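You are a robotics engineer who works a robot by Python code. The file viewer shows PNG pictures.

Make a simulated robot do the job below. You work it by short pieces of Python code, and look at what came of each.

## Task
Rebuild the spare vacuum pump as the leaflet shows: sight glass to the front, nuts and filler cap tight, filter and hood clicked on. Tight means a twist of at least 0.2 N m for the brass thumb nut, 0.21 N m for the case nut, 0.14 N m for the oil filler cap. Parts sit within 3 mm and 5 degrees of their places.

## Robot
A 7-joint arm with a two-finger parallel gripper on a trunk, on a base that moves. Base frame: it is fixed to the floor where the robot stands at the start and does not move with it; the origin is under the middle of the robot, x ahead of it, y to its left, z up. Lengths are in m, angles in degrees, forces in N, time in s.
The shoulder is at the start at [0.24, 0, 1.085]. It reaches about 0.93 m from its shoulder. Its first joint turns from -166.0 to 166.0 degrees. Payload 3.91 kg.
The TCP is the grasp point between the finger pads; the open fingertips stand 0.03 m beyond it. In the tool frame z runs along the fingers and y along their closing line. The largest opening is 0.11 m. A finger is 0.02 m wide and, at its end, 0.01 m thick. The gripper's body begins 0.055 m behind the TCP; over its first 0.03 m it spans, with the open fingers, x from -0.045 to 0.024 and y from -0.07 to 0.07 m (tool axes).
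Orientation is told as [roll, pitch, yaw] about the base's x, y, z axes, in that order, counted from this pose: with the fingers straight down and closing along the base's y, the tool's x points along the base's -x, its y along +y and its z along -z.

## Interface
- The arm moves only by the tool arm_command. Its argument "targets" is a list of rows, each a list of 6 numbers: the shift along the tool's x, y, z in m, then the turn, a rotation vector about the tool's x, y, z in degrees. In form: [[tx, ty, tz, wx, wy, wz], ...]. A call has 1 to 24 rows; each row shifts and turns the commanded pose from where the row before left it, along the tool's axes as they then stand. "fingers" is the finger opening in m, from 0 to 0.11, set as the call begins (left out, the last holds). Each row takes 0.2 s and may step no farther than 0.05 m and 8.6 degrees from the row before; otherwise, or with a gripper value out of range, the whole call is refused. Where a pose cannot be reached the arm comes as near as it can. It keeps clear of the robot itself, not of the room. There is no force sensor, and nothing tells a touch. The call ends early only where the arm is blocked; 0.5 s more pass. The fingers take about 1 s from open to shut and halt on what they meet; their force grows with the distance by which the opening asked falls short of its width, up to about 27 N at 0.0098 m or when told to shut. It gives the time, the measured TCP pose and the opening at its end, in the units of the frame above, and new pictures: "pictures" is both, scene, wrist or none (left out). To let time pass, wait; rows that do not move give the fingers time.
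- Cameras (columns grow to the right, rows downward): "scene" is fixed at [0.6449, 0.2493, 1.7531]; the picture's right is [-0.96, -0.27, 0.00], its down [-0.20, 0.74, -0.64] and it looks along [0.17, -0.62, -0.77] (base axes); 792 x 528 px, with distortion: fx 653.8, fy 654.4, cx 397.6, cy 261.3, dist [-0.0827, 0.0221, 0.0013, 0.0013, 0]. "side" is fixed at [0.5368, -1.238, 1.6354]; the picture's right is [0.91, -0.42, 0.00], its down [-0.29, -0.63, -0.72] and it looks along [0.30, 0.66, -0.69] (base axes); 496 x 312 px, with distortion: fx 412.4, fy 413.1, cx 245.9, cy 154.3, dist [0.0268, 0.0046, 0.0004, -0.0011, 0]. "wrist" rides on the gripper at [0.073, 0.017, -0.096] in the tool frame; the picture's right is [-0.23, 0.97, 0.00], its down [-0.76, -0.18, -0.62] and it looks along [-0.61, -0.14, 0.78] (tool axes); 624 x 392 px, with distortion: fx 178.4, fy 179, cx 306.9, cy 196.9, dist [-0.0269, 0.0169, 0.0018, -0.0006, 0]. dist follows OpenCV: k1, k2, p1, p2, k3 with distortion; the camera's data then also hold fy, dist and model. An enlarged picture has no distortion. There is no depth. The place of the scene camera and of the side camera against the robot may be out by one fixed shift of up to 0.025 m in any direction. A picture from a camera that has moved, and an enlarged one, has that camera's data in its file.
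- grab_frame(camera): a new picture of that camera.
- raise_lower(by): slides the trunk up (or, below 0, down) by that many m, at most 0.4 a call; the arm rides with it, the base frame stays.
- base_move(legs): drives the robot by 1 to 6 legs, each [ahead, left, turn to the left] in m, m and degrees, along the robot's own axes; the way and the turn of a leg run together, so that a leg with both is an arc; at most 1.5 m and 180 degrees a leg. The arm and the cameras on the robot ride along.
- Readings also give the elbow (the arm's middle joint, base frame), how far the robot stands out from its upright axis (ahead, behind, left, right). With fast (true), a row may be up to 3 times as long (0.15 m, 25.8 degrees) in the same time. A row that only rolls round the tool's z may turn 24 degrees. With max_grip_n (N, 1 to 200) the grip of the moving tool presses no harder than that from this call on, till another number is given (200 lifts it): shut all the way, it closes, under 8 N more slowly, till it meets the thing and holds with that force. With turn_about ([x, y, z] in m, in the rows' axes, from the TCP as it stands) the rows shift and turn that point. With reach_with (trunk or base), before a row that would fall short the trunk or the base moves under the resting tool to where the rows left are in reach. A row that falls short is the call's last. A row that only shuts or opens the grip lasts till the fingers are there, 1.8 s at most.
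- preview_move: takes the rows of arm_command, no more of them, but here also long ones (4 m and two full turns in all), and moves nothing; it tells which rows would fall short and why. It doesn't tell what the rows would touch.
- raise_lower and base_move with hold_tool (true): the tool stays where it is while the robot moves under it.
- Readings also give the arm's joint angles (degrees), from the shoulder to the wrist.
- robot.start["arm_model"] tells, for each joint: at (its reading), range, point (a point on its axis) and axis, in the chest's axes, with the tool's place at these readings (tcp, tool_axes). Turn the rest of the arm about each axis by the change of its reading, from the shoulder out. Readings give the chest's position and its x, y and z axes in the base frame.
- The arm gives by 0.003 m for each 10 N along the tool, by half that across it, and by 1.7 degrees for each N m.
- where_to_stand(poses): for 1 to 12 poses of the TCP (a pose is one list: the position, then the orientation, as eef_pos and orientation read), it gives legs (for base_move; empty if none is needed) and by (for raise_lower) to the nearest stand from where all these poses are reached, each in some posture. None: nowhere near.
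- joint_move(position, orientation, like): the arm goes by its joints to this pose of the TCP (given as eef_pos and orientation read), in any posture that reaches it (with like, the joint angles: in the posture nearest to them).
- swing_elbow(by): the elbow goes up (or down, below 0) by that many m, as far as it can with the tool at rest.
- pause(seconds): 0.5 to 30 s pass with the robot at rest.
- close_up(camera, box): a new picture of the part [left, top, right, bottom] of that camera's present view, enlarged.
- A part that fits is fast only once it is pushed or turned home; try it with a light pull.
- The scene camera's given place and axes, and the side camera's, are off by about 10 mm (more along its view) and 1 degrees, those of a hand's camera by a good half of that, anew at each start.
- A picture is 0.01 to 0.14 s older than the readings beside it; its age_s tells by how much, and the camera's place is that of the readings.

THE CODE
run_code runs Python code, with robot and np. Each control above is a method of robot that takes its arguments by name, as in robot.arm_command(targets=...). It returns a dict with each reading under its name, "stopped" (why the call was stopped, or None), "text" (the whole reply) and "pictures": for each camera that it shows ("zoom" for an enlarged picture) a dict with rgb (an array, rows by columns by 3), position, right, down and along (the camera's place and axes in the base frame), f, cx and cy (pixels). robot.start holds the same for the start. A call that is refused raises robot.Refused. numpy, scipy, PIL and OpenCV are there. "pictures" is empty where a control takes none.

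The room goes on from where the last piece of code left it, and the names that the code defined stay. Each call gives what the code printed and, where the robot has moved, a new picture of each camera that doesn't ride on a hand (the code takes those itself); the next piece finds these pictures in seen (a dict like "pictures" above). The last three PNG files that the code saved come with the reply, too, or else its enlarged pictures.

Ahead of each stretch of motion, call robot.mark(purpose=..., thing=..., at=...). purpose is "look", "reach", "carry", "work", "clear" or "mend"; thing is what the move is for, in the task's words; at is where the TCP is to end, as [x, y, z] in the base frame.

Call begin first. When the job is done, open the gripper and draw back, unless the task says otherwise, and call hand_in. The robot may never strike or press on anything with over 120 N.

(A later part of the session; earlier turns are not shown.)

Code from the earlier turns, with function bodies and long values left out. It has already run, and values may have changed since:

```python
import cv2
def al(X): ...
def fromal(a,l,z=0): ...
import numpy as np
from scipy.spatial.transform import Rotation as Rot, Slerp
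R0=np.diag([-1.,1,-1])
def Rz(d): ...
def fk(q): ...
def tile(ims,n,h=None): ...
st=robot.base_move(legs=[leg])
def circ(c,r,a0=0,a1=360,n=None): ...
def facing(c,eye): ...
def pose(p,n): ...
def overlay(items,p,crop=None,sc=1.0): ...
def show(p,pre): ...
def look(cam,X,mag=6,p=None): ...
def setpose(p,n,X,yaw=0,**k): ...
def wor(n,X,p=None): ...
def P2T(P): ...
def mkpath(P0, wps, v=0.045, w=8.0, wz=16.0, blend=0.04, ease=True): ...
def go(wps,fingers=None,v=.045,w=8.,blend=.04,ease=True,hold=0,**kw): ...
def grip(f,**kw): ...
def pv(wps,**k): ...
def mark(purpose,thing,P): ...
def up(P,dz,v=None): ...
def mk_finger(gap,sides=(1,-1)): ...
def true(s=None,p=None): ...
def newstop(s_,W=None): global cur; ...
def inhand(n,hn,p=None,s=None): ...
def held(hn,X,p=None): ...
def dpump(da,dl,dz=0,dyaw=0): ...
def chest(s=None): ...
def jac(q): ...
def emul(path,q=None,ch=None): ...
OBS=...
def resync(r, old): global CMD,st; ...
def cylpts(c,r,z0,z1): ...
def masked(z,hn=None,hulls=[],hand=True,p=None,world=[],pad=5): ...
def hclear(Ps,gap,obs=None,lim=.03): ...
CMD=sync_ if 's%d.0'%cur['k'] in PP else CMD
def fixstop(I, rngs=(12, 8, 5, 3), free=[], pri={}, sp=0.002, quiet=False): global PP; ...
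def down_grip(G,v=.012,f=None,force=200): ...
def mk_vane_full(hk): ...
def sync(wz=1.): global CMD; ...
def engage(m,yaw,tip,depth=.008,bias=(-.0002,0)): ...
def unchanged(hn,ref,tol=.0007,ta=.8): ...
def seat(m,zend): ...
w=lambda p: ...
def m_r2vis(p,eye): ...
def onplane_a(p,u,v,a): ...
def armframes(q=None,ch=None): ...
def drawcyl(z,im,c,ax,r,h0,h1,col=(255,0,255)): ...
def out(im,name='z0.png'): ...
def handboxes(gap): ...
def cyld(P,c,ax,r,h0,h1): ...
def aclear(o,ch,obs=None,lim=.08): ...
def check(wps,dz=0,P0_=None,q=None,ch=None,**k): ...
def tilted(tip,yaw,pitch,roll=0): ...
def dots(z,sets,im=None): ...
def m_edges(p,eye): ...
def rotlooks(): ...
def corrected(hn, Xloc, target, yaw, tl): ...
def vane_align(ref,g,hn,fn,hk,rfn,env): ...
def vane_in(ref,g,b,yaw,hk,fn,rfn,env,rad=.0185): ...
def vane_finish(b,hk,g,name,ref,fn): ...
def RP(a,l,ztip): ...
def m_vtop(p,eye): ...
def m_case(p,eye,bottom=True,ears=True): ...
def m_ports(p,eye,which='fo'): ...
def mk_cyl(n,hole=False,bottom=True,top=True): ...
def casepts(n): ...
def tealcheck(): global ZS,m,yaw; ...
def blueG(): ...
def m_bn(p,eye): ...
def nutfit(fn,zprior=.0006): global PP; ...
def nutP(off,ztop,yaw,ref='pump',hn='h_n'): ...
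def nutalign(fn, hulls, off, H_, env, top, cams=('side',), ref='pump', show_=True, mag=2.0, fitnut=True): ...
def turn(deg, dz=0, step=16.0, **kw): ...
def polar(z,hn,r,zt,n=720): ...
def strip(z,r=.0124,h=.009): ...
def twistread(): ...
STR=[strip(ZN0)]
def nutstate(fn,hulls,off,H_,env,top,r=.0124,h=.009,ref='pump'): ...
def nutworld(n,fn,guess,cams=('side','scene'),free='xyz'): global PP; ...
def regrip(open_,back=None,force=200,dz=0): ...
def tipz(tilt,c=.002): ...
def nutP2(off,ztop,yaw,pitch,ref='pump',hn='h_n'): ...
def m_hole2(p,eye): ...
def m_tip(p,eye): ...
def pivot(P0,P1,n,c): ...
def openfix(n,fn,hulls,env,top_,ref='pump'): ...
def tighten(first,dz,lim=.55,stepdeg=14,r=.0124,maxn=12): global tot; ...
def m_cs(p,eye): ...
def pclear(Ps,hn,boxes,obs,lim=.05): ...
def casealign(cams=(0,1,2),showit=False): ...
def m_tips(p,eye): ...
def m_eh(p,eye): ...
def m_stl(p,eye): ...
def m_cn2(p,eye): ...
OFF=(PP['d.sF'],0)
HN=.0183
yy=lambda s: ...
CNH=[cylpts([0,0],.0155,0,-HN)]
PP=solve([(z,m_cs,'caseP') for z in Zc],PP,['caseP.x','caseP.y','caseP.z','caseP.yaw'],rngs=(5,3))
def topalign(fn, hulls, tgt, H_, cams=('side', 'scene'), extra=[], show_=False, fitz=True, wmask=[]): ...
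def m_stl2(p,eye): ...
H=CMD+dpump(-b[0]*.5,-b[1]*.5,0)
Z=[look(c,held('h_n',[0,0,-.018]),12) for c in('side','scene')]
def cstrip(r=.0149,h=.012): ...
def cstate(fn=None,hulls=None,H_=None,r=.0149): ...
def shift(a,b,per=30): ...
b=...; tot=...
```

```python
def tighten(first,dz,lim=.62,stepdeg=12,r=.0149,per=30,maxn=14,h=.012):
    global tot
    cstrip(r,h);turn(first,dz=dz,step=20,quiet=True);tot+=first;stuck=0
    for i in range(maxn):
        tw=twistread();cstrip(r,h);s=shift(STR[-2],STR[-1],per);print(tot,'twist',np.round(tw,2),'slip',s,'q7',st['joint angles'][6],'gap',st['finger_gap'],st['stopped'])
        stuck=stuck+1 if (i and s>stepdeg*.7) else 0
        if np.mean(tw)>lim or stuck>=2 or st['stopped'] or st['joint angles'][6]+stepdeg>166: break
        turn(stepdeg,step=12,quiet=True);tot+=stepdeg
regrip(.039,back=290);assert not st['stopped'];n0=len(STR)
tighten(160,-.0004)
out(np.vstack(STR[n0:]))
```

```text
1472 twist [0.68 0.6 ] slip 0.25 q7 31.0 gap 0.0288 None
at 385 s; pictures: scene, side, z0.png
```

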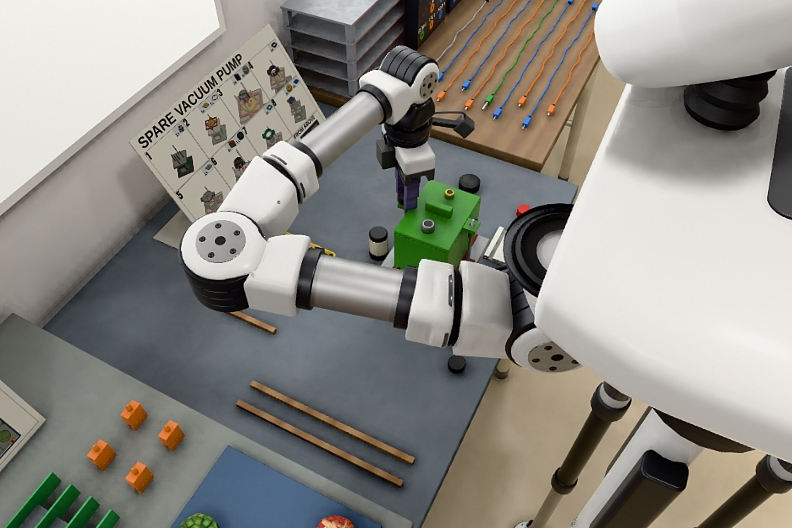

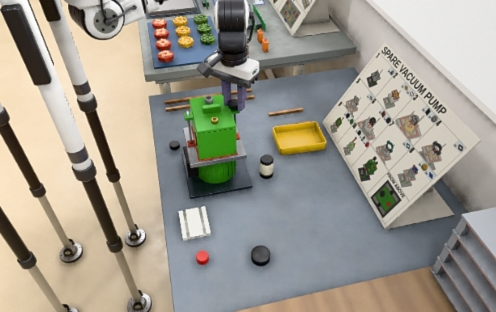

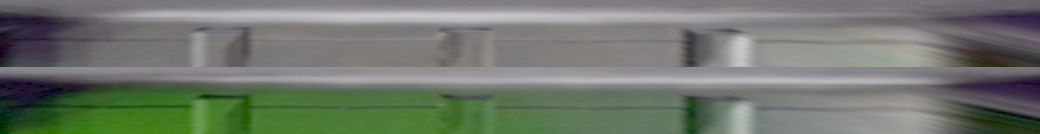

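```python
turn(12,step=6,quiet=True);tot+=12;b=cstate();print('slip',shift(STR[-2],STR[-1]))
out(np.vstack(STR[n0:]))
```

```text
fit 162:0.39 21:0.32 | pts 
h_n x=0.0002 y=-0.0001 z=-0.0168 yaw=0.00 rx=0.00 ry=0.00
bottom vs target mm [-0.7   0.08 97.07] true-cmd [-0.47  0.55  0.59 -0.02  0.02  0.62]
  tot 1484 twist [0.56 0.7 ] q7 42.8 gap 0.0291 None
slip 2.0
at 386 s; pictures: scene, side, z0.png
```

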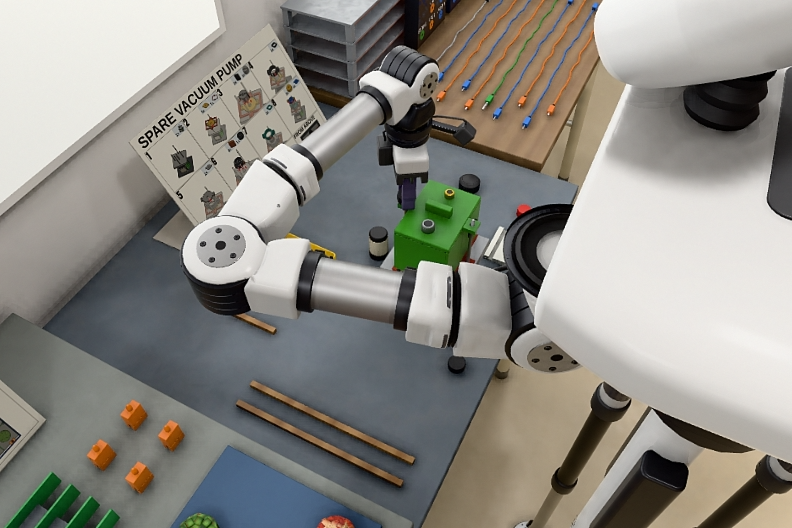

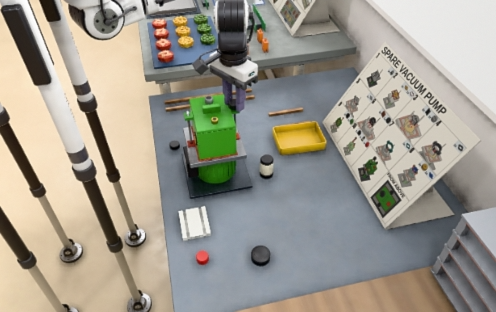

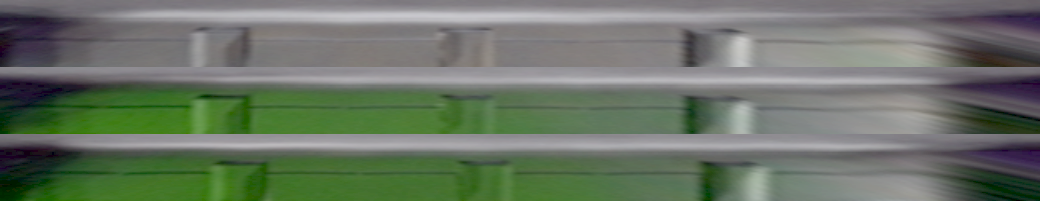

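```python
turn(12,step=6,quiet=True);tot+=12;b=cstate();print('slip',shift(STR[-2],STR[-1]))
def release_read(open_,thing,hulls,tgt):
    y0=true()[5];t0=twistread();j0=st['joint angles'][6]
    mark('clear',thing,up(CMD,.05));grip(open_,quiet=True)
    zw=look('wrist',(wor('caseP',[0,0,-.01])*.4+wor('pump',[tgt[0],tgt[1],.086])*.6),2.0)
    fixstop([(masked(zw,'h_n',hulls),m_cs,'caseP')],rngs=(10,6,4,3))
    print('spring-back deg: pictures %.2f'%(y0-true()[5]),'readings',np.round(np.array(t0)-twistread(),2),'q7 %.1f'%(st['joint angles'][6]-j0),'-> N m %.2f'%((y0-true()[5])/1.7))
if shift(STR[-2],STR[-1])>5: release_read(.040,'case nut',CNH,OFF)
out(np.vstack(STR[n0:]))
```

```text
fit 159:0.23 20:0.21 | pts 
h_n x=0.0000 y=-0.0001 z=-0.0169 yaw=0.00 rx=0.00 ry=0.00
bottom vs target mm [-0.65  0.13 97.17] true-cmd [-0.26  0.69  0.8  -0.01 -0.01  0.72]
  tot 1496 twist [0.59 0.8 ] q7 54.7 gap 0.0291 None
slip 10.875
fit 162:0.33 | pts 
spring-back deg: pictures 0.64 readings [0.5 0.8] q7 0.5 -> N m 0.38
at 388 s; pictures: scene, side, z0.png
```

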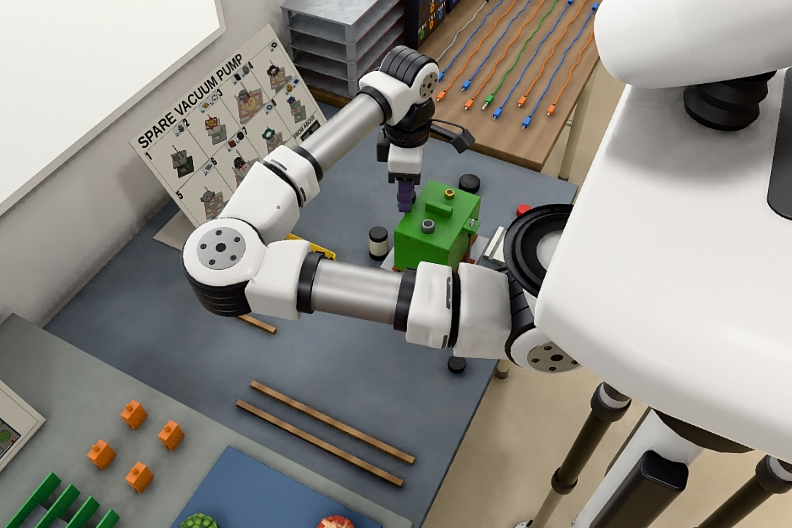

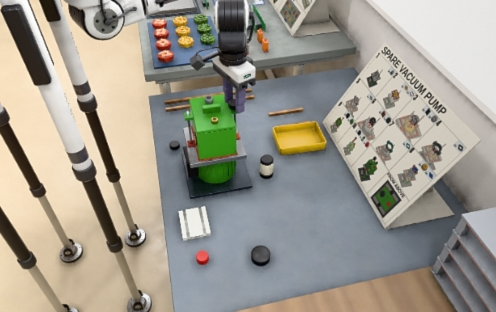

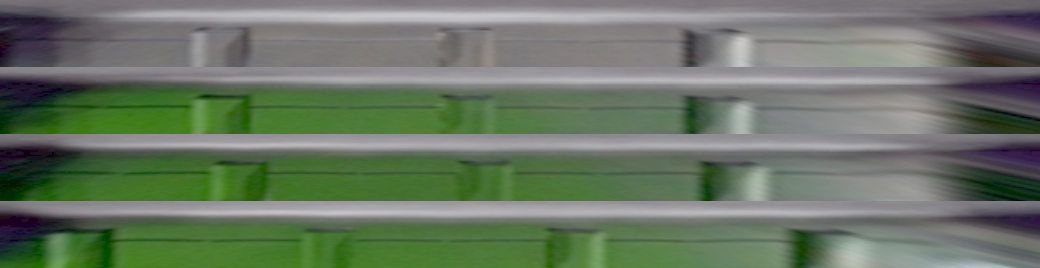

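```python
setpose(PP,'cB',wor('pump',[OFF[0],0,.097+HN]),0)
OBS['cnutB']=np.vstack([circ(wor('cB',[0,0,z]),.015,n=16)[0] for z in(0,-.007,-.014)])
X=pose(PP,'cnut2')[0]
for yaw in range(-180,180,15):
    G=np.r_[X[:2],PP['table.z']+.0045+.03,0,0,yaw];print(yaw,end=' ');hclear([up(G,z) for z in np.arange(0,.25,.01)],.046,obs=['deck','case','studs'],lim=.06)
Z=[look(c,wor('cnut2',[0,-.03,.02]),m) for c,m in(('side',4),('scene',4))]
out(tile(overlay([(z,m_cn2,'cnut2') for z in Z],PP),2,550),'z0.png')
```

```text
-180 hand clearance {'deck': (0.0, 'rail'), 'case': (0.0205, 'rail'), 'studs': (0.0563, 'cam')}
-165 hand clearance {'deck': (0.0017, 'rail'), 'case': (0.0185, 'rail')}
-150 hand clearance {'deck': (0.0005, 'rail'), 'case': (0.0219, 'rail')}
-135 hand clearance {'deck': (0.0002, 'rail'), 'case': (0.0197, 'rail')}
-120 hand clearance {'deck': (0.0108, 'rail'), 'case': (0.0186, 'rail')}
-105 hand clearance {'deck': (0.0154, 'box'), 'case': (0.0308, 'rail')}
-90 hand clearance {'deck': (0.0119, 'box'), 'case': (0.0332, 'box')}
-75 hand clearance {'deck': (0.0147, 'box'), 'case': (0.0319, 'box')}
-60 hand clearance {'deck': (0.0135, 'box'), 'case': (0.0349, 'box')}
-45 hand clearance {'deck': (0.0124, 'box'), 'case': (0.0327, 'box')}
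-30 hand clearance {'deck': (0.0203, 'rail'), 'case': (0.0322, 'box')}
-15 hand clearance {'deck': (0.0084, 'rail'), 'case': (0.0319, 'wrist')}
0 hand clearance {'deck': (0.0, 'rail'), 'case': (0.0205, 'rail')}
15 hand clearance {'deck': (0.0017, 'rail'), 'case': (0.0185, 'rail')}
30 hand clearance {'deck': (0.0005, 'rail'), 'case': (0.0219, 'rail')}
45 hand clearance {'deck': (0.0002, 'rail'), 'case': (0.0197, 'rail')}
60 hand clearance {'deck': (0.0108, 'rail'), 'case': (0.0186, 'rail')}
75 hand clearance {'deck': (0.0235, 'wrist'), 'case': (0.0308, 'rail'), 'studs': (0.0517, 'cam')}
90 hand clearance {'deck': (0.0097, 'cam'), 'case': (0.0208, 'cam'), 'studs': (0.0333, 'cam')}
105 hand clearance {'deck': (0.005, 'cam'), 'case': (0.0095, 'cam'), 'studs': (0.0297, 'cam')}
120 hand clearance {'deck': (0.005, 'cam'), 'case': (0.0, 'cam'), 'studs': (0.024, 'cam')}
135 hand clearance {'deck': (0.005, 'cam'), 'case': (0.0, 'cam'), 'studs': (0.0265, 'cam')}
150 hand clearance {'deck': (0.005, 'cam'), 'case': (0.0, 'cam'), 'studs': (0.0204, 'cam')}
165 hand clearance {'deck': (0.0084, 'rail'), 'case': (0.0154, 'cam'), 'studs': (0.0322, 'cam')}
at 388 s; pictures: z0.png
```

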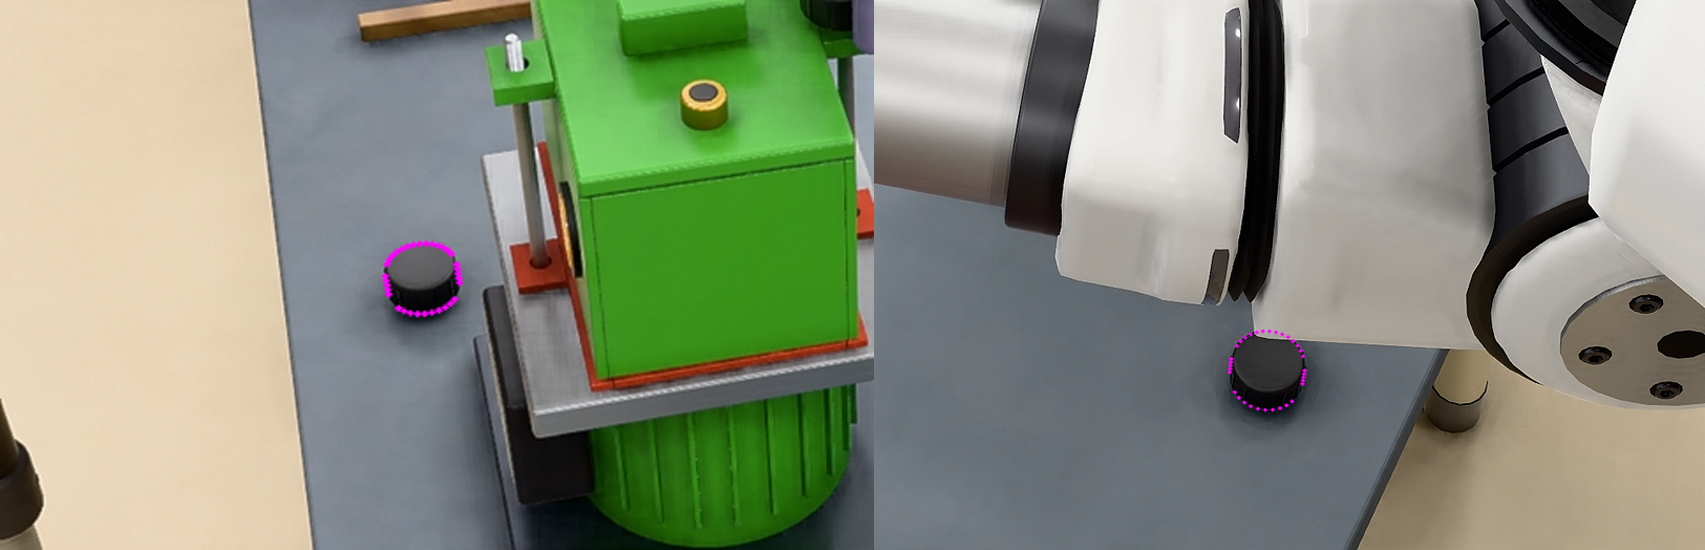

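```python
ct,cR=chest();base=ct-cR@[.14,0,0];tgt=fromal(.235,-.17);dv=np.r_[tgt[:2]-base[:2],0];ch=(ct+dv,cR);print(al(base),dv)
P0=CMD.copy();P0[2]=1.085;P0[:3]+=dv
G=np.r_[X[:2],PP['table.z']+.0045+.03,0,0,75]
q0=emul([up(CMD,.055)])[-1][0]
wps=[np.r_[X[:2]+[-.005,.01],1.075,0,0,72],up(G,.12),up(G,.02)]
o=check(wps+[G],P0_=P0,q=q0,ch=ch);hclear(mkpath(P0,wps,v=.008,blend=.04),.046)
for n,z in(('hood',.815),('filter',.86),('red',.815)):
    print(n);check([np.r_[pose(PP,n)[0][:2],1.09,0,0,40],np.r_[pose(PP,n)[0][:2],z,0,0,40]],P0_=P0,q=q0,ch=ch)
```

```text
[ 0.392  -0.0972  1.1628] [-0.1678 -0.0421  0.    ]
arm {'case': (0.033, 'link'), 'deck': (0.034, 'link')}
  err 0.0000 qmin [-65.  77.  68. 127.  70.  84.  15.] qmax [-25.  96. 113. 144. 116. 101.  52.] end [-64.  77. 113. 138. 116.  84.  17.]
hand clearance {'deck': (0.0245, 'rail')}
hood
arm {'case': (0.002, 'fore2'), 'studs': (0.024, 'elbow'), 'cnutB': (0.025, 'fore2'), 'shaft': (0.066, 'fore2')}
  err 0.0000 qmin [-20.  80.  73.  63.  75.  79.  48.] qmax [ 14. 100.  98. 121.  96. 101.  54.] end [14. 80. 98. 63. 96. 79. 50.]
filter
arm {'cnutB': (0.022, 'yoke'), 'studs': (0.035, 'yoke'), 'case': (0.025, 'link'), 'deck': (0.078, 'link')}
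  err 0.0000 qmin [-25.  80.  72.  87.  75.  85.  56.] qmax [-22.  97.  94. 123. 100. 102.  64.] end [-22.  80.  94.  87. 100.  85.  64.]
red
arm {'case': (0.005, 'fore2'), 'studs': (0.025, 'fore2'), 'cnutB': (0.041, 'fore2'), 'shaft': (0.069, 'fore2')}
  err 0.0000 qmin [-20.  82.  73.  93.  75.  77.  26.] qmax [  8. 101. 103. 122.  99. 100.  51.] end [  8.  82. 103.  93.  99.  77.  27.]
at 388 s; pictures: none, as the robot has not moved
```

```python
print(st['trunk travel left (down, up)'],st['elbow'],st['joint angles'],st['stands out'])
F=armframes(np.array(st['joint angles']),chest());print([np.round(al(f[0]),3) for f in F])
fp=wor('caseP',[0,.04,0]);OBS['filterP']=np.vstack([circ(fp+[0,0,z],.018,n=16)[0] for z in np.arange(0,.066,.01)])
def ikq2(P,q2,ch,q=None):
    q=np.array(st['joint angles'] if q is None else q,float);ct,cR=ch;t,R=P2T(P);t=cR.T@(t-ct);R=cR.T@R
    for _ in range(200):
        a,b,J=jac(q);e=np.r_[t-a,Rot.from_matrix(R@b.T).as_rotvec(),np.radians(q2-q[1])];J=np.vstack([J,np.eye(7)[1]]);dq=np.linalg.solve(J.T@J+1e-5*np.eye(7),J.T@e);q=q+np.degrees(dq)*min(1,.1/max(1e-9,np.abs(dq).max()))
    a,b,pts=fk(q);return q,pts@cR.T+ct,np.linalg.norm(t-a)
for dzt in(.12,.2):
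  ch=(chest()[0]+[0,0,dzt],chest()[1]);print('TRUNK',dzt)
  for n,P,ob in(('cnut2',np.r_[X[:2],.815,0,0,75],['case','deck','studs']),('studF',np.r_[wor('pump',[-.058,0,.131]),0,0,60],['case']),('red',np.r_[pose(PP,'red')[0][:2],.815,0,0,60],['case','cnutB']),('filter',np.r_[pose(PP,'filter')[0][:2],.86,0,0,60],['case','cnutB']),('hood',np.r_[pose(PP,'hood')[0][:2],.815,0,0,60],['case','cnutB','filterP'])):
    for q2 in(75,88,100):
        o=ikq2(P,q2,ch);print(n,np.round(o[0]),'err %.3f'%o[2],'elbow z %.2f'%armframes(o[0],ch)[3][0][2],end=' ');aclear([o],ch,obs=ob,lim=.12)
```

```text
[-0.675, 0.007] [0.9606, -0.1588, 1.1817] [-23.9, 92.2, 78.9, 127.4, 81.5, 97.5, 55.2] [0.644, 0.34, 0.34, 0.34]
[array([ 0.632, -0.096,  1.263]), array([ 0.632, -0.096,  1.163]), array([ 0.73 , -0.051,  1.167]), array([0.974, 0.02 , 1.183]), array([ 0.98 , -0.098,  1.204]), array([ 0.922, -0.334,  1.235]), array([ 0.922, -0.334,  1.165])]
TRUNK 0.12
cnut2 [-35.  75. 146. 140. 145.  71. -28.] err 0.000 elbow z 1.16 arm {'case': (0.033, 'link'), 'deck': (0.034, 'link'), 'studs': (0.081, 'link')}
cnut2 [-14.  88. 152. 140. 146.  57. -50.] err 0.000 elbow z 1.24 arm {'case': (0.033, 'link'), 'deck': (0.034, 'link'), 'studs': (0.081, 'link')}
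cnut2 [ 16. 100. 166. 140. 159.  41. -88.] err 0.000 elbow z 1.31 arm {'case': (0.033, 'link'), 'deck': (0.034, 'link'), 'studs': (0.081, 'link')}
studF [-19.  75.  95. 143. 103.  99. -14.] err 0.000 elbow z 1.19 arm {}
studF [-17.  88.  99. 143.  99.  86. -16.] err 0.000 elbow z 1.26 arm {}
studF [-15. 100. 104. 143.  95.  74. -18.] err 0.000 elbow z 1.34 arm {}
red [ 31.  75. 113.  82. 103.  66. -10.] err 0.000 elbow z 1.18 arm {'case': (0.053, 'fore2'), 'cnutB': (0.071, 'fore2')}
red [ 39.  88. 130.  82.  86.  50. -12.] err 0.000 elbow z 1.25 arm {'case': (0.105, 'fore2')}
red [ 54. 100. 153.  82.  57.  32.  -3.] err 0.000 elbow z 1.31 arm {}
filter [-16.  75. 111. 102. 110.  74.  18.] err 0.000 elbow z 1.18 arm {'case': (0.025, 'link'), 'cnutB': (0.025, 'link')}
filter [ -9.  88. 122. 102.  99.  60.  14.] err 0.000 elbow z 1.25 arm {'case': (0.025, 'link'), 'cnutB': (0.025, 'link')}
filter [  0. 100. 135. 102.  88.  44.  13.] err 0.000 elbow z 1.32 arm {'case': (0.025, 'link'), 'cnutB': (0.025, 'link')}
hood [ 31.  75. 111.  61.  94.  64.  13.] err 0.000 elbow z 1.18 arm {'case': (0.069, 'fore2'), 'cnutB': (0.073, 'fore2'), 'filterP': (0.056, 'elbow')}
hood [ 40.  88. 137.  61.  65.  49.  17.] err 0.000 elbow z 1.24 arm {'case': (0.116, 'fore2'), 'filterP': (0.119, 'elbow')}
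hood [ 64. 100. 183.  65.  -5.  33.  50.] err 0.014 elbow z 1.31 arm {}
TRUNK 0.2
cnut2 [-19.  75. 154. 127. 150.  58. -42.] err 0.000 elbow z 1.24 arm {'case': (0.033, 'link'), 'deck': (0.034, 'link'), 'studs': (0.081, 'link')}
cnut2 [ 19.  88. 169. 127. 163.  40. -90.] err 0.000 elbow z 1.32 arm {'case': (0.033, 'link'), 'deck': (0.034, 'link'), 'studs': (0.081, 'link')}
cnut2 [  42.   99.  181.  131.  181.   30. -128.] err 0.047 elbow z 1.39 arm {'case': (0.008, 'link'), 'deck': (0.072, 'link'), 'studs': (0.056, 'link')}
studF [-19.  75. 110. 139. 115.  88. -13.] err 0.000 elbow z 1.26 arm {}
studF [-14.  88. 115. 139. 110.  76. -18.] err 0.000 elbow z 1.34 arm {}
studF [ -8. 100. 120. 139. 107.  63. -23.] err 0.000 elbow z 1.41 arm {}
red [ 40.  75. 127.  71.  94.  51.  -8.] err 0.000 elbow z 1.25 arm {'case': (0.101, 'fore2')}
red [ 56.  88. 154.  71.  59.  31.  -1.] err 0.000 elbow z 1.32 arm {}
red [ 74.  99. 180.  80.  -1.  17.  37.] err 0.038 elbow z 1.39 arm {}
filter [-10.  75. 122.  93. 109.  61.  17.] err 0.000 elbow z 1.25 arm {'case': (0.025, 'link'), 'cnutB': (0.025, 'link')}
filter [  1.  88. 136.  93.  96.  44.  13.] err 0.000 elbow z 1.32 arm {'case': (0.025, 'link'), 'cnutB': (0.025, 'link')}
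filter [ 19. 100. 158.  93.  70.  23.  17.] err 0.000 elbow z 1.39 arm {'case': (0.025, 'link'), 'cnutB': (0.025, 'link')}
hood [ 44.  75. 134.  45.  68.  49.  23.] err 0.000 elbow z 1.25 arm {'case': (0.114, 'fore2')}
hood [ 64.  88. 182.  53.  -4.  33.  49.] err 0.019 elbow z 1.31 arm {}
hood [ 63.  99. 181.  70.  -2.  26.  48.] err 0.069 elbow z 1.38 arm {}
at 388 s; pictures: none, as the robot has not moved
```

```python
def aclr(q,ch,obs):
    F=armframes(q,ch);w=F[5][0]
    C={'yoke':(w,F[4][1],.047,-.06,-.02),'fore':(w,F[4][1],.033,-.2,-.05),'fore2':(w,F[4][1],.055,-.36,-.19),'elbow':(F[3][0],F[3][1],.052,-.055,.055),'upper':(F[1][0],F[2][1],.06,0,.36)}
    return min(cyld(OBS[n],*c) for n in obs for c in C.values())
T5=(('cnut2',np.r_[X[:2],.815,0,0,75],['case']),('studF',np.r_[wor('pump',[-.058,0,.131]),0,0,60],['case']),('red',np.r_[pose(PP,'red')[0][:2],.815,0,0,60],['case','cnutB']),('filter',np.r_[pose(PP,'filter')[0][:2],.85,0,0,60],['case','cnutB']),('hood',np.r_[pose(PP,'hood')[0][:2],.815,0,0,60],['case','cnutB','filterP']))
for a_ in(.2,.3,.38):
  for l_ in(-.35,-.45,-.52,-.6,-.68):
    dv=np.r_[fromal(a_,l_)[:2]-base[:2],0];ch=(ct+dv,cR);s=''
    for n,P,ob in T5:
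        o=ikq2(P,88,ch);s+=' %s %.3f q4=%d%s'%(n,aclr(o[0],ch,ob),o[0][3],'!' if o[2]>.001 else '')
    print(a_,l_,s)
out(tile([robot.grab_frame(camera='side')['pictures']['side']['rgb']],1,800))
```

```text
0.2 -0.35  cnut2 0.104 q4=127 studF 0.173 q4=129 red 0.029 q4=114 filter 0.014 q4=87 hood 0.021 q4=88
0.2 -0.45  cnut2 0.099 q4=118 studF 0.177 q4=126 red 0.037 q4=124 filter 0.012 q4=86 hood 0.027 q4=98
0.2 -0.52  cnut2 0.092 q4=110 studF 0.178 q4=121 red 0.050 q4=128 filter 0.011 q4=83 hood 0.039 q4=102
0.2 -0.6  cnut2 0.081 q4=97 studF 0.178 q4=112 red 0.078 q4=129 filter 0.012 q4=76 hood 0.053 q4=105
0.2 -0.68  cnut2 0.070 q4=82 studF 0.179 q4=102 red 0.117 q4=128 filter 0.016 q4=65 hood 0.071 q4=104
0.3 -0.35  cnut2 0.104 q4=142 studF 0.172 q4=146 red 0.024 q4=128 filter 0.018 q4=110 hood 0.020 q4=106
0.3 -0.45  cnut2 0.097 q4=132 studF 0.177 q4=142 red 0.017 q4=138 filter 0.013 q4=109 hood 0.015 q4=116
0.3 -0.52  cnut2 0.089 q4=122 studF 0.178 q4=136 red 0.023 q4=143 filter 0.011 q4=105 hood 0.009 q4=121
0.3 -0.6  cnut2 0.078 q4=109 studF 0.179 q4=127 red 0.050 q4=145 filter 0.011 q4=99 hood 0.026 q4=124
0.3 -0.68  cnut2 0.068 q4=94 studF 0.179 q4=116 red 0.103 q4=143 filter 0.013 q4=90 hood 0.051 q4=123
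0.38 -0.35  cnut2 0.103 q4=151 studF 0.172 q4=159 red 0.043 q4=136 filter 0.022 q4=125 hood 0.039 q4=118
0.38 -0.45  cnut2 0.093 q4=139 studF 0.178 q4=154 red 0.025 q4=148 filter 0.014 q4=124 hood 0.031 q4=129
0.38 -0.52  cnut2 0.083 q4=129 studF 0.178 q4=147 red 0.010 q4=154 filter 0.011 q4=120 hood 0.018 q4=134
0.38 -0.6  cnut2 0.073 q4=116 studF 0.179 q4=136 red 0.030 q4=156 filter 0.010 q4=114 hood 0.003 q4=137
0.38 -0.68  cnut2 0.064 q4=101 studF 0.179 q4=124 red 0.103 q4=154 filter 0.012 q4=104 hood 0.036 q4=137
at 388 s; pictures: z0.png
```

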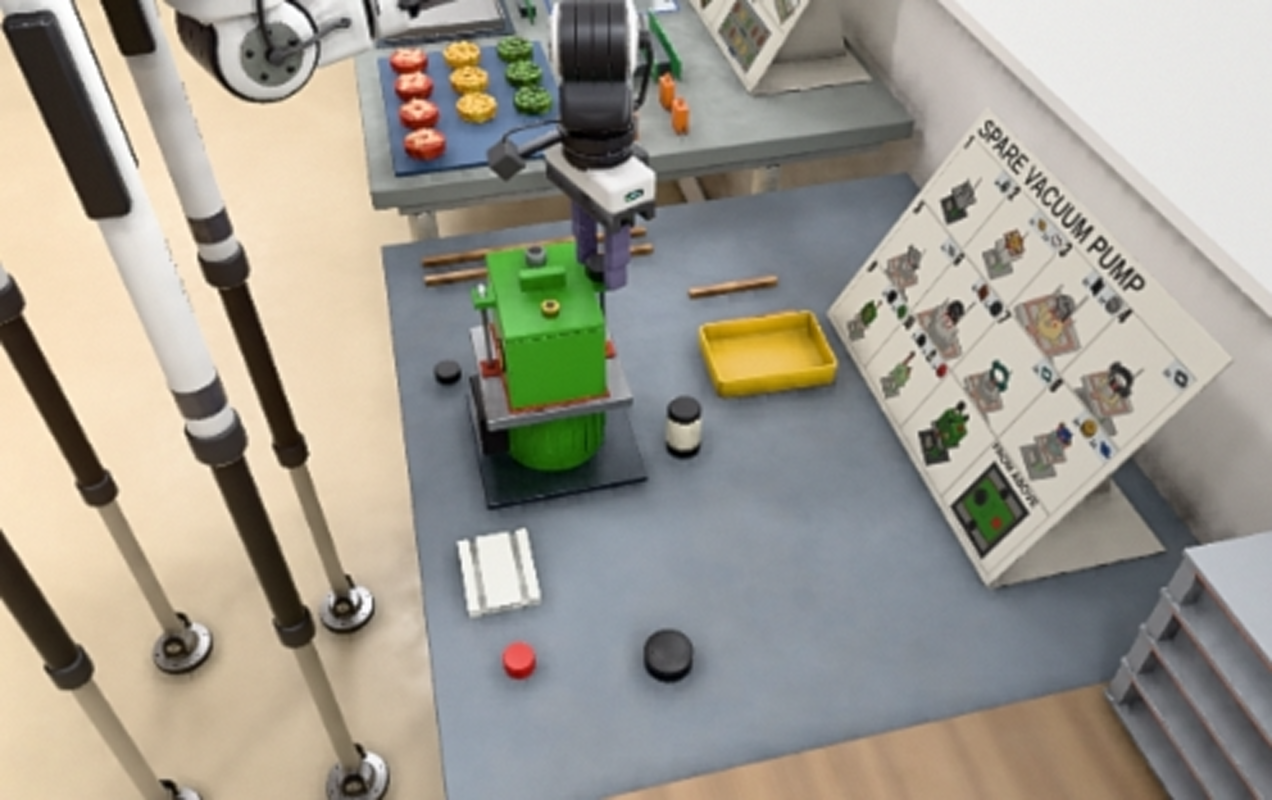

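```python
ch=chest()
for n,P,ob in T5[1:]:
    print(n,[(q2,round(aclr(ikq2(P,q2,ch)[0],ch,ob),3)) for q2 in(80,86,92,98)],np.round(ikq2(P,90,ch)[0]))
for tilt in(25,30,35):
  for yaw in(10,22,34):
    G=tilted([X[0],X[1],PP['table.z']+.003+.0105*np.sin(np.radians(tilt))],yaw,tilt);o=ikq2(G,88,ch)
    print(tilt,yaw,np.round(o[0]),'err %.4f'%o[2],end=' ');aclear([o],ch);hclear([up(G,z) for z in np.arange(0,.2,.01)],.046,obs=['deck','case','studs'],lim=.06)
```

```text
studF [(80, np.float64(0.134)), (86, np.float64(0.156)), (92, np.float64(0.169)), (98, np.float64(0.175))] [-16.  90.  76. 142.  79.  99. -17.]
red [(80, np.float64(0.004)), (86, np.float64(0.028)), (92, np.float64(0.052)), (98, np.float64(0.074))] [ 29.  90. 111.  93.  91.  69. -13.]
filter [(80, np.float64(0.031)), (86, np.float64(0.033)), (92, np.float64(0.035)), (98, np.float64(0.037))] [-16.  90. 106. 110.  96.  75.  15.]
hood [(80, np.float64(0.007)), (86, np.float64(0.02)), (92, np.float64(0.043)), (98, np.float64(0.07))] [ 28.  90. 113.  74.  83.  68.   9.]
25 10 [-50.  88. 126. 145.  97.  61.  70.] err 0.0000 arm {'studs': (0.062, 'link'), 'deck': (0.037, 'link'), 'case': (0.034, 'link'), 'filterP': (0.054, 'link')}
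hand clearance {'deck': (0.0034, 'rail'), 'case': (0.0163, 'rail'), 'studs': (0.0484, 'rail')}
25 22 [-55.  88. 127. 147. 101.  58.  60.] err 0.0000 arm {'studs': (0.075, 'link'), 'deck': (0.049, 'link'), 'case': (0.046, 'link'), 'filterP': (0.072, 'link')}
hand clearance {'deck': (0.0118, 'rail'), 'case': (0.0208, 'rail'), 'studs': (0.0598, 'rail')}
25 34 [-59.  88. 129. 149. 106.  55.  49.] err 0.0000 arm {'deck': (0.061, 'link'), 'case': (0.057, 'link')}
hand clearance {'deck': (0.0215, 'rail'), 'case': (0.0279, 'rail')}
30 10 [-51.  88. 126. 142.  90.  60.  77.] err 0.0000 arm {'studs': (0.063, 'link'), 'deck': (0.038, 'link'), 'case': (0.039, 'link'), 'filterP': (0.06, 'link')}
hand clearance {'deck': (0.0061, 'rail'), 'case': (0.0163, 'rail'), 'studs': (0.0484, 'rail')}
30 22 [-57.  88. 127. 144.  94.  56.  67.] err 0.0000 arm {'studs': (0.078, 'link'), 'deck': (0.053, 'link'), 'case': (0.053, 'link'), 'filterP': (0.08, 'link')}
hand clearance {'deck': (0.0159, 'rail'), 'case': (0.0224, 'rail'), 'studs': (0.0598, 'rail')}
30 34 [-62.  88. 130. 147.  99.  52.  57.] err 0.0000 arm {'deck': (0.067, 'link'), 'case': (0.066, 'link')}
hand clearance {'deck': (0.0247, 'tip-1'), 'case': (0.0332, 'rail')}
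35 10 [-52.  88. 126. 139.  82.  59.  83.] err 0.0000 arm {'studs': (0.064, 'link'), 'deck': (0.039, 'link'), 'case': (0.043, 'link'), 'filterP': (0.068, 'link')}
hand clearance {'deck': (0.009, 'rail'), 'case': (0.0163, 'rail'), 'studs': (0.0484, 'rail')}
35 22 [-58.  88. 128. 141.  86.  54.  75.] err 0.0000 arm {'deck': (0.057, 'link'), 'case': (0.06, 'link')}
hand clearance {'deck': (0.0199, 'rail'), 'case': (0.026, 'rail'), 'studs': (0.0598, 'rail')}
35 34 [-64.  88. 130. 144.  91.  50.  66.] err 0.0000 arm {'deck': (0.073, 'link'), 'case': (0.075, 'link')}
hand clearance {'deck': (0.0248, 'tip-1'), 'case': (0.0383, 'rail')}
at 388 s; pictures: none, as the robot has not moved
```

```python
FP=OBS.pop('filterP')
TL=35.;YW=25.;u=Rz(YW)@[-1,0,0]
G=tilted(np.r_[X[:2]+u[:2]*.0035,PP['table.z']+.0025+.0105*np.sin(np.radians(TL))],YW,TL);ax=Rot.from_euler('xyz',G[3:],degrees=True).apply([0,0,1])
w1=up(CMD,.04,.025);w2=np.r_[fromal(.9,-.2,1.06),0,10,CMD[5]+(YW-CMD[5])*.4];w3=G+np.r_[ax[:2]*.09,.10,0,0,0];w4=G+np.r_[ax[:2]*.02,.04,0,0,0];Hh=up(G,.018,.012)
wps=[w1,w2,w3,w4,Hh]
check(wps,blend=.03);hclear(mkpath(CMD,[w[:6] for w in wps],v=.008,blend=.03),.046,lim=.05);pv(wps+[G],blend=.03);print(CMD[5])
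```

```text
arm {'ltable': (0.029, 'fore2'), 'case': (0.062, 'link'), 'deck': (0.066, 'link')}
  err 0.0000 qmin [-79.  60.  70. 127.  69.  89.  55.] qmax [-24.  94. 120. 145.  97. 102.  72.] end [-79.  60. 120. 144.  97.  89.  72.]
hand clearance {'studs': (0.0198, 'tip+1'), 'case': (0.009, 'tip+1'), 'cnutB': (0.0078, 'tip+1'), 'deck': (0.0213, 'rail')}
13 rows; every row is in reach
9.999999999999886
at 388 s; pictures: scene, side
```

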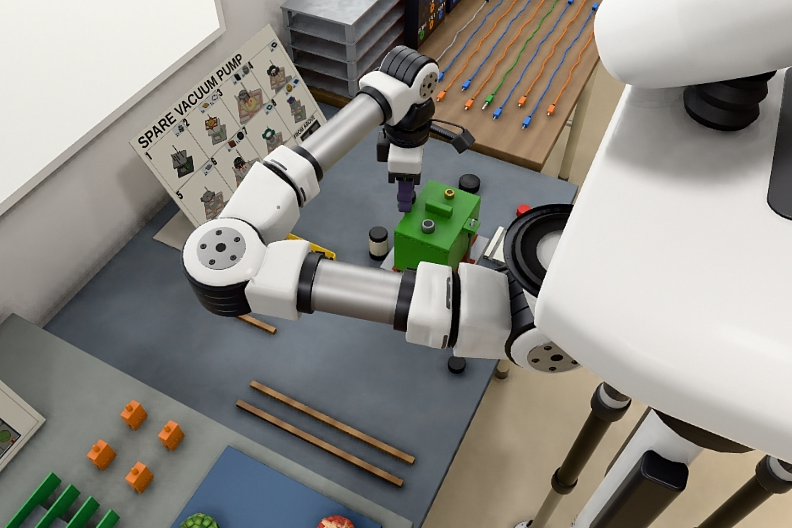

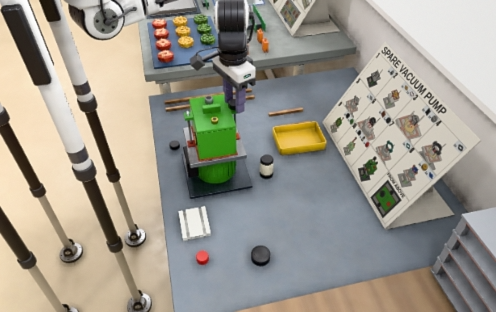

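```python
OBS['litems']=OBS['ltable']+[0,0,.04]
w1=up(CMD,.04)
for q2 in(108,114,120):
    q=ikq2(w1,q2,ch)[0];print(q2,'elbow z',armframes(q,ch)[3][0][2],np.round(q));o=check([w2,w3,w4,Hh,G],P0_=w1,q=q,blend=.03);print('  end elbow',np.round(al(armframes(o[-1][0],ch)[3][0]),3))
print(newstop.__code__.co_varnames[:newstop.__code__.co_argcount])
```

```text
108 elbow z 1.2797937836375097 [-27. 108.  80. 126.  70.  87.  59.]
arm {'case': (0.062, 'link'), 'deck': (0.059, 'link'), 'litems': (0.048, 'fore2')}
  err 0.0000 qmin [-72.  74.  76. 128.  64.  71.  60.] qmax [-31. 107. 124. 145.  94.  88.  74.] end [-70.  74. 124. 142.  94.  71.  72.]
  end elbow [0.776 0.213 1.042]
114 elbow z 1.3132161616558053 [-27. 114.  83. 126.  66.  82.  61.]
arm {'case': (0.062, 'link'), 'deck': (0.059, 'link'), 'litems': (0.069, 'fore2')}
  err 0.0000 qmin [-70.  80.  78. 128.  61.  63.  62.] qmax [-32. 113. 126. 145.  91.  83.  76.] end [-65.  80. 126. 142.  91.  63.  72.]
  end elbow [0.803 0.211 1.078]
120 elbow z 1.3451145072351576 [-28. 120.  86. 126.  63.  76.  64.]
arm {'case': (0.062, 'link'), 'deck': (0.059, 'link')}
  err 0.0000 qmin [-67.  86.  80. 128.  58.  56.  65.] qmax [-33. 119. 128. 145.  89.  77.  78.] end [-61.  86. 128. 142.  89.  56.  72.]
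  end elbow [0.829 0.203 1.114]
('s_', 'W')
at 388 s; pictures: none, as the robot has not moved
```

```python
def swing(by):
    old=st;r=robot.swing_elbow(by=by);c0=CMD.copy();resync(r,old);globals()['CMD']=c0;cur['cmd']=c0.copy();print(r['stopped'],'elbow',r['elbow'])
mark('clear','case nut',w1);go([up(CMD,.04,.025)],quiet=True)
mark('reach','case nut',G);swing(.135)
wps=[w2,w3,w4,Hh];o=check(wps,blend=.03)
assert armframes(o[-1][0],chest())[3][0][2]>1.05
go(wps,fingers=.046,blend=.03);assert not st['stopped'];print(st['elbow'])
zz=masked(look('wrist',wor('cnut2',[0,0,-.003]),5),pad=3);Z=[look(c,wor('cnut2',[0,0,0]),5) for c in('side','scene')]
out(tile(overlay([(z,m_cn2,'cnut2') for z in[zz]+Z]+[(z,mk_finger(cur['gap']),'h_f') for z in[zz]+Z],PP),3,420))
```

```text
t=390.3 stopped: None | meas [ 0.8414 -0.5007  1.069 ] [ 0.05 -0.1  10.04] | meas-cmd mm [-0.1 -1.6 -0. ] [ 0.05 -0.06  0.04] | gap 0.0399 | q [-28.3, 123.6, 87.2, 125.5, 60.4, 73.3, 65.8] | chest [0.5038, -0.1942, 1.1605]
None elbow [0.8954, -0.1535, 1.3602]
arm {'case': (0.062, 'link'), 'deck': (0.066, 'link')}
  err 0.0000 qmin [-66.  91.  81. 128.  56.  52.  67.] qmax [-33. 123. 126. 145.  84.  74.  80.] end [-59.  91. 126. 144.  84.  52.  72.]
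t=393.1 stopped: None | meas [ 0.7212 -0.3425  0.8325] [ 0.08 34.93 25.31] | meas-cmd mm [-0.9 -1.1  0.4] [ 0.08 -0.07  0.31] | gap 0.0464 | q [-66.0, 80.2, 122.2, 144.4, 89.0, 65.4, 70.4] | chest [0.5033, -0.1937, 1.1585]
[0.8239, 0.0579, 1.0786]
at 393 s; pictures: scene, side, z0.png
```

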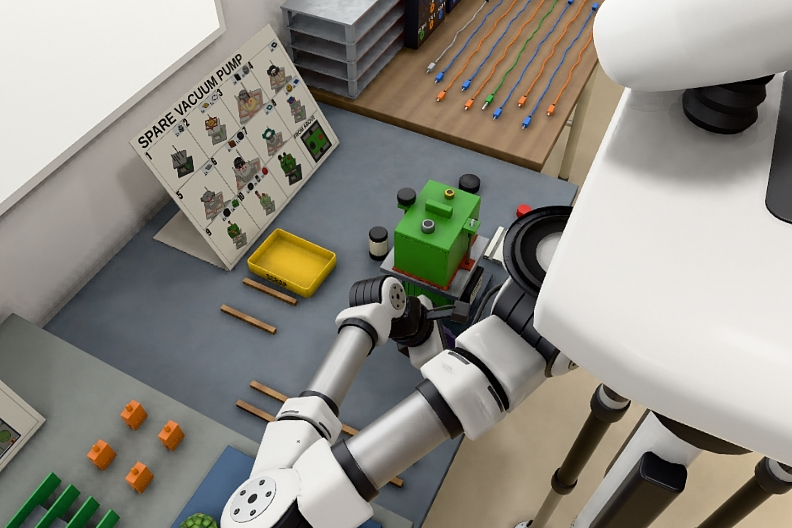

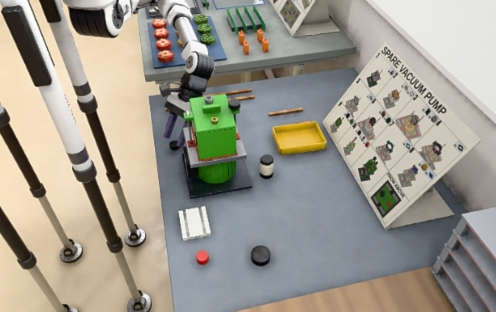

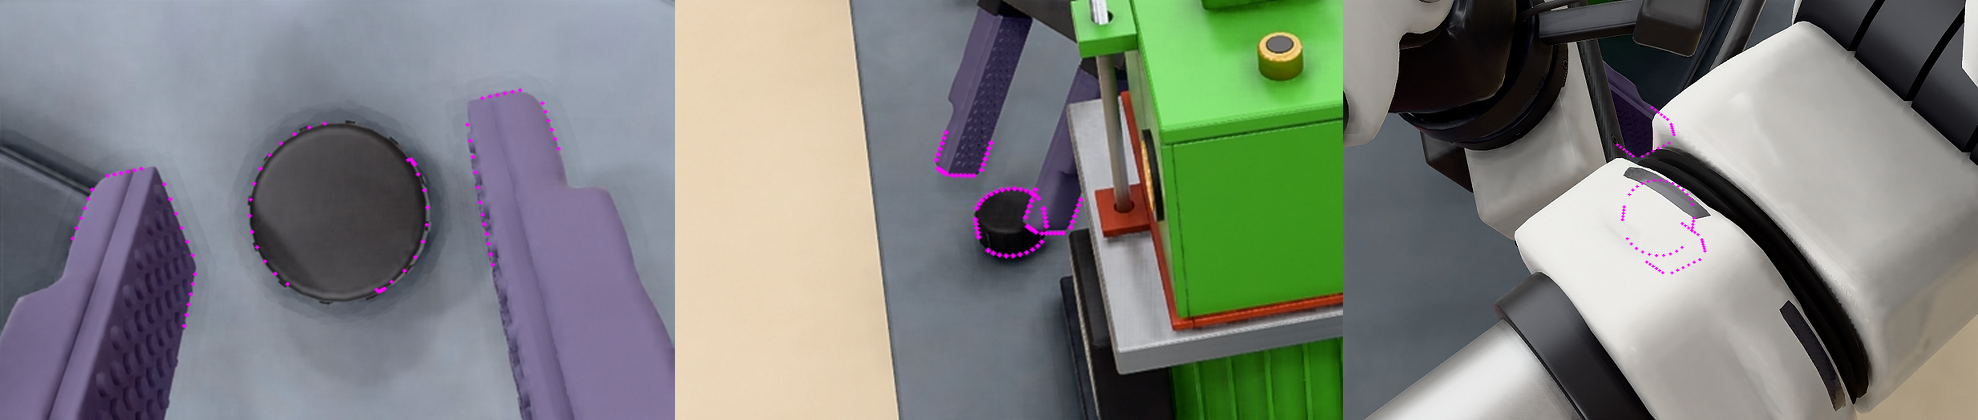

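```python
def m_cn3(p,eye):
    r=p['cn.r'];fa=facing((0,0),eye)
    return [circ([0,0,-.0015],r-.0003,fa+60,fa+300,20)]+[circ([0,0,-p['cn.k']],r-.0004,fa-50,fa+50,8)]
zn=masked(look('wrist',wor('cnut2',[0,0,-.003]),6),pad=3);zs=look('side',wor('cnut2',[0,0,.01]),7)
I=[(zn,m_cn3,'cnut2'),(zs,mk_finger(cur['gap']),'h_f',.7)]
fixstop(I);print(np.round((true()-CMD)*[1e3,1e3,1e3,1,1,1],2))
t,R=P2T(G);Rh=R@R0.T
setpose(PP,'tmp',[0,0,0],0)
def m_land(p,eye):
    o=[]
    for g in(1,-1):
        c=np.array([[-.0105,g*.021,-.03],[.0105,g*.021,-.03],[.0105,g*.032,-.03],[-.0105,g*.032,-.03]])@Rh.T+t;c[:,2]=PP['table.z']+.006
        o+=[(np.linspace(c[i],c[(i+1)%4],6),)+tuple(circ([0,0,0],.01,n=6)[1:]) for i in range(4)]
    return o
zw=look('wrist',wor('cnut2',[0,0,-.003]),2.2)
out(tile(overlay([(zw,m_land,'tmp'),(zs,m_land,'tmp'),(zs,mk_finger(cur['gap']),'h_f'),(zn,m_cn3,'cnut2')],PP),3,420))
```

```text
fit 28:0.40 48:0.47 | pts 
[-0.28  0.08  0.72  0.08 -0.07  0.3 ]
at 393 s; pictures: z0.png
```

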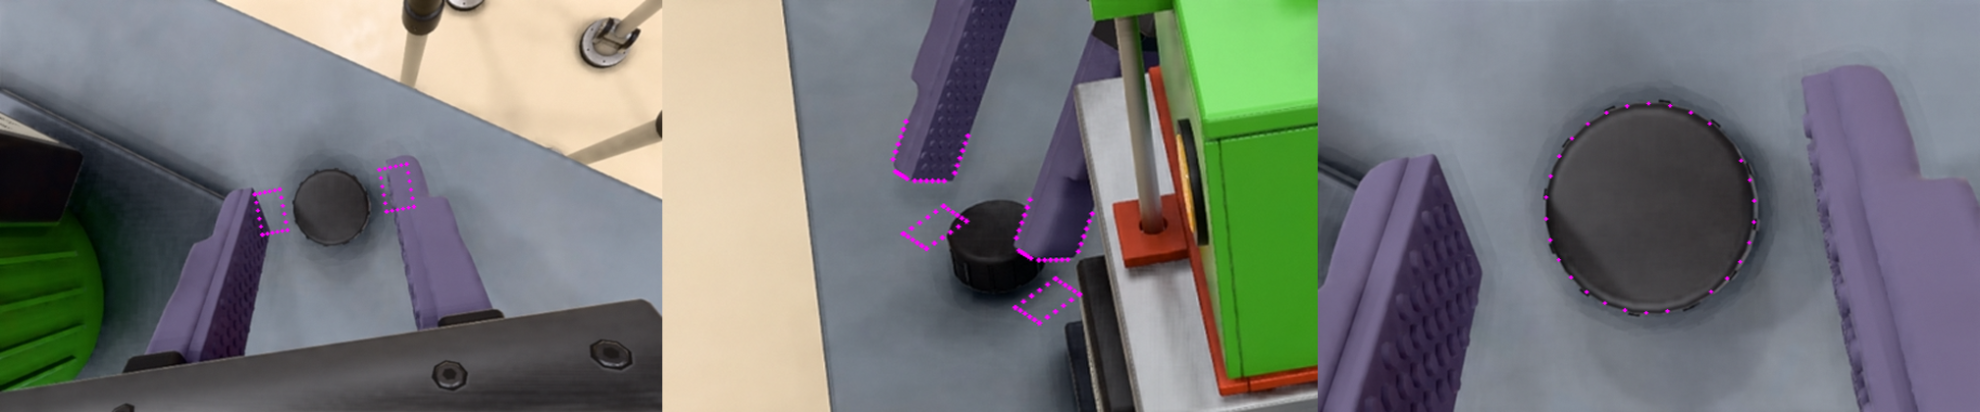

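```python
sync();G2=G.copy();G2[2]+=.0003
down_grip(G2,v=.007,f=.040)
inhand('cnut2','h_n');PP['h_n.yaw']=0.;PP['h_n.rx']=0.;PP['h_n.ry']=-TL;show(PP,'h_n')
I=nutfit(m_cn3,.0008);out(tile(overlay(I,PP),1,520));print(st['elbow'])
OFF=(-PP['d.sF'],0)
H=nutP2(OFF,.1092+.004+HN,YW,TL)
w1=up(CMD,.03,.015);w1[:2]+=ax[:2]*.02
w2=G+np.r_[ax[:2]*.09,.12,0,0,0]
w3=np.r_[fromal(.82,-.20,1.045),0,TL,YW]
w4=H+dpump(0,.03,.03)
wps=[w1,w2,w3,w4,up(H,.014,.015),up(H,0,.006)]
check(wps,blend=.03);Ps=mkpath(CMD,[w[:6] for w in wps],v=.006,blend=.03);hclear(Ps,cur['gap'],lim=.05);pclear(Ps[:-5],'h_n',{'nut':([-.015,-.015,-HN],[.015,.015,0])},['case','studs','deck']);pv(wps,blend=.03)
```

```text
sync mm [-0.3  0.1  0.7]
t=395.0 stopped: None | meas [ 0.7222 -0.3417  0.8141] [ 0.04 34.88 25.4 ] | meas-cmd mm [ 0.  -0.4 -0.4] [ 0.04 -0.12  0.4 ] | gap 0.0288 | q [-65.6, 79.2, 125.0, 142.4, 91.3, 64.2, 71.5] | chest [0.5034, -0.1937, 1.1585]
h_n x=-0.0026 y=-0.0000 z=-0.0202 yaw=0.00 rx=0.00 ry=-35.00
fit 16:0.13 | pts 
h_n x=-0.0036 y=-0.0000 z=-0.0201 yaw=0.00 rx=0.00 ry=-35.00
[0.8236, 0.0577, 1.0734]
arm {'deck': (0.063, 'link'), 'case': (0.063, 'link'), 'litems': (0.071, 'fore2')}
  err 0.0000 qmin [-70.  80.  78. 137.  46.  64.  54.] qmax [-40. 100. 124. 145.  90.  77.  75.] end [-40. 100.  84. 137.  51.  64.  54.]
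hand clearance {'deck': (0.0228, 'rail'), 'case': (0.0163, 'tip-1'), 'studs': (0.0136, 'tip-1')}
part clearance {'case': (0.0258, 'nut'), 'studs': (0.0217, 'nut')}
14 rows; every row is in reach
at 395 s; pictures: scene, side, z0.png
```

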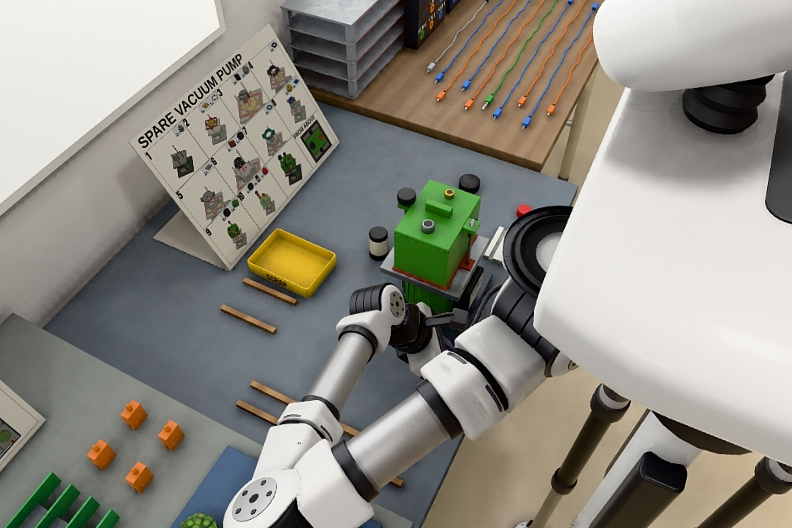

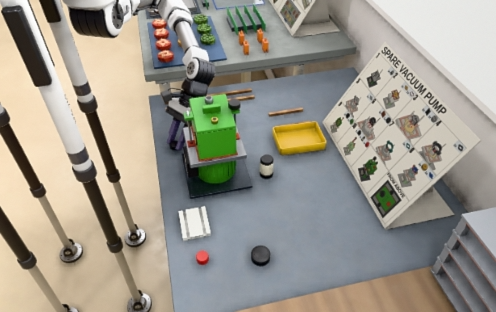

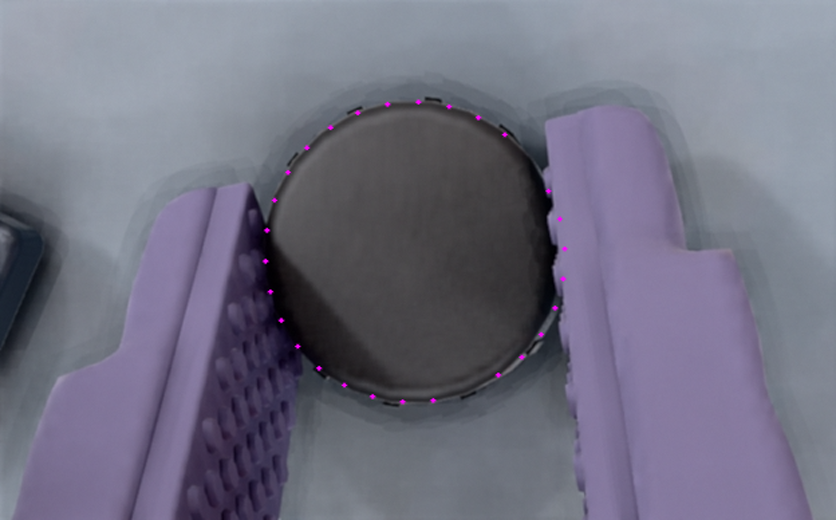

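```python
mark('carry','case nut',up(H,-.013));go(wps,blend=.03);assert not st['stopped']
cBm=[cylpts(wor('cB',[0,0,0]),.016,wor('cB',[0,0,0])[2],wor('cB',[0,0,-.02])[2])]
X=held('h_n',[0,0,-.012]);zw=look('wrist',wor('caseP',[-.03,0,-.01]),2.0);zn=look('wrist',X,6);zf=[look(c,X+[0,0,-.01],8) for c in('side','scene')]
out(tile(overlay([(z,m_cs,'caseP') for z in[zw]+zf]+[(z,m_cn2,'h_n') for z in zf]+[(z,m_cn3,'h_n') for z in[zw,zn]]+[(z,m_stl2,'pump') for z in zf],PP),2,520))
```

```text
t=398.1 stopped: None | meas [ 0.7422 -0.4731  1.0427] [ 0.07 34.9  25.4 ] | meas-cmd mm [ 0.8 -1.8 -0.8] [ 0.07 -0.1   0.4 ] | gap 0.0287 | q [-39.6, 99.1, 83.7, 137.2, 52.0, 64.6, 53.1] | chest [0.5034, -0.1937, 1.1584]
at 398 s; pictures: scene, side, z0.png
```

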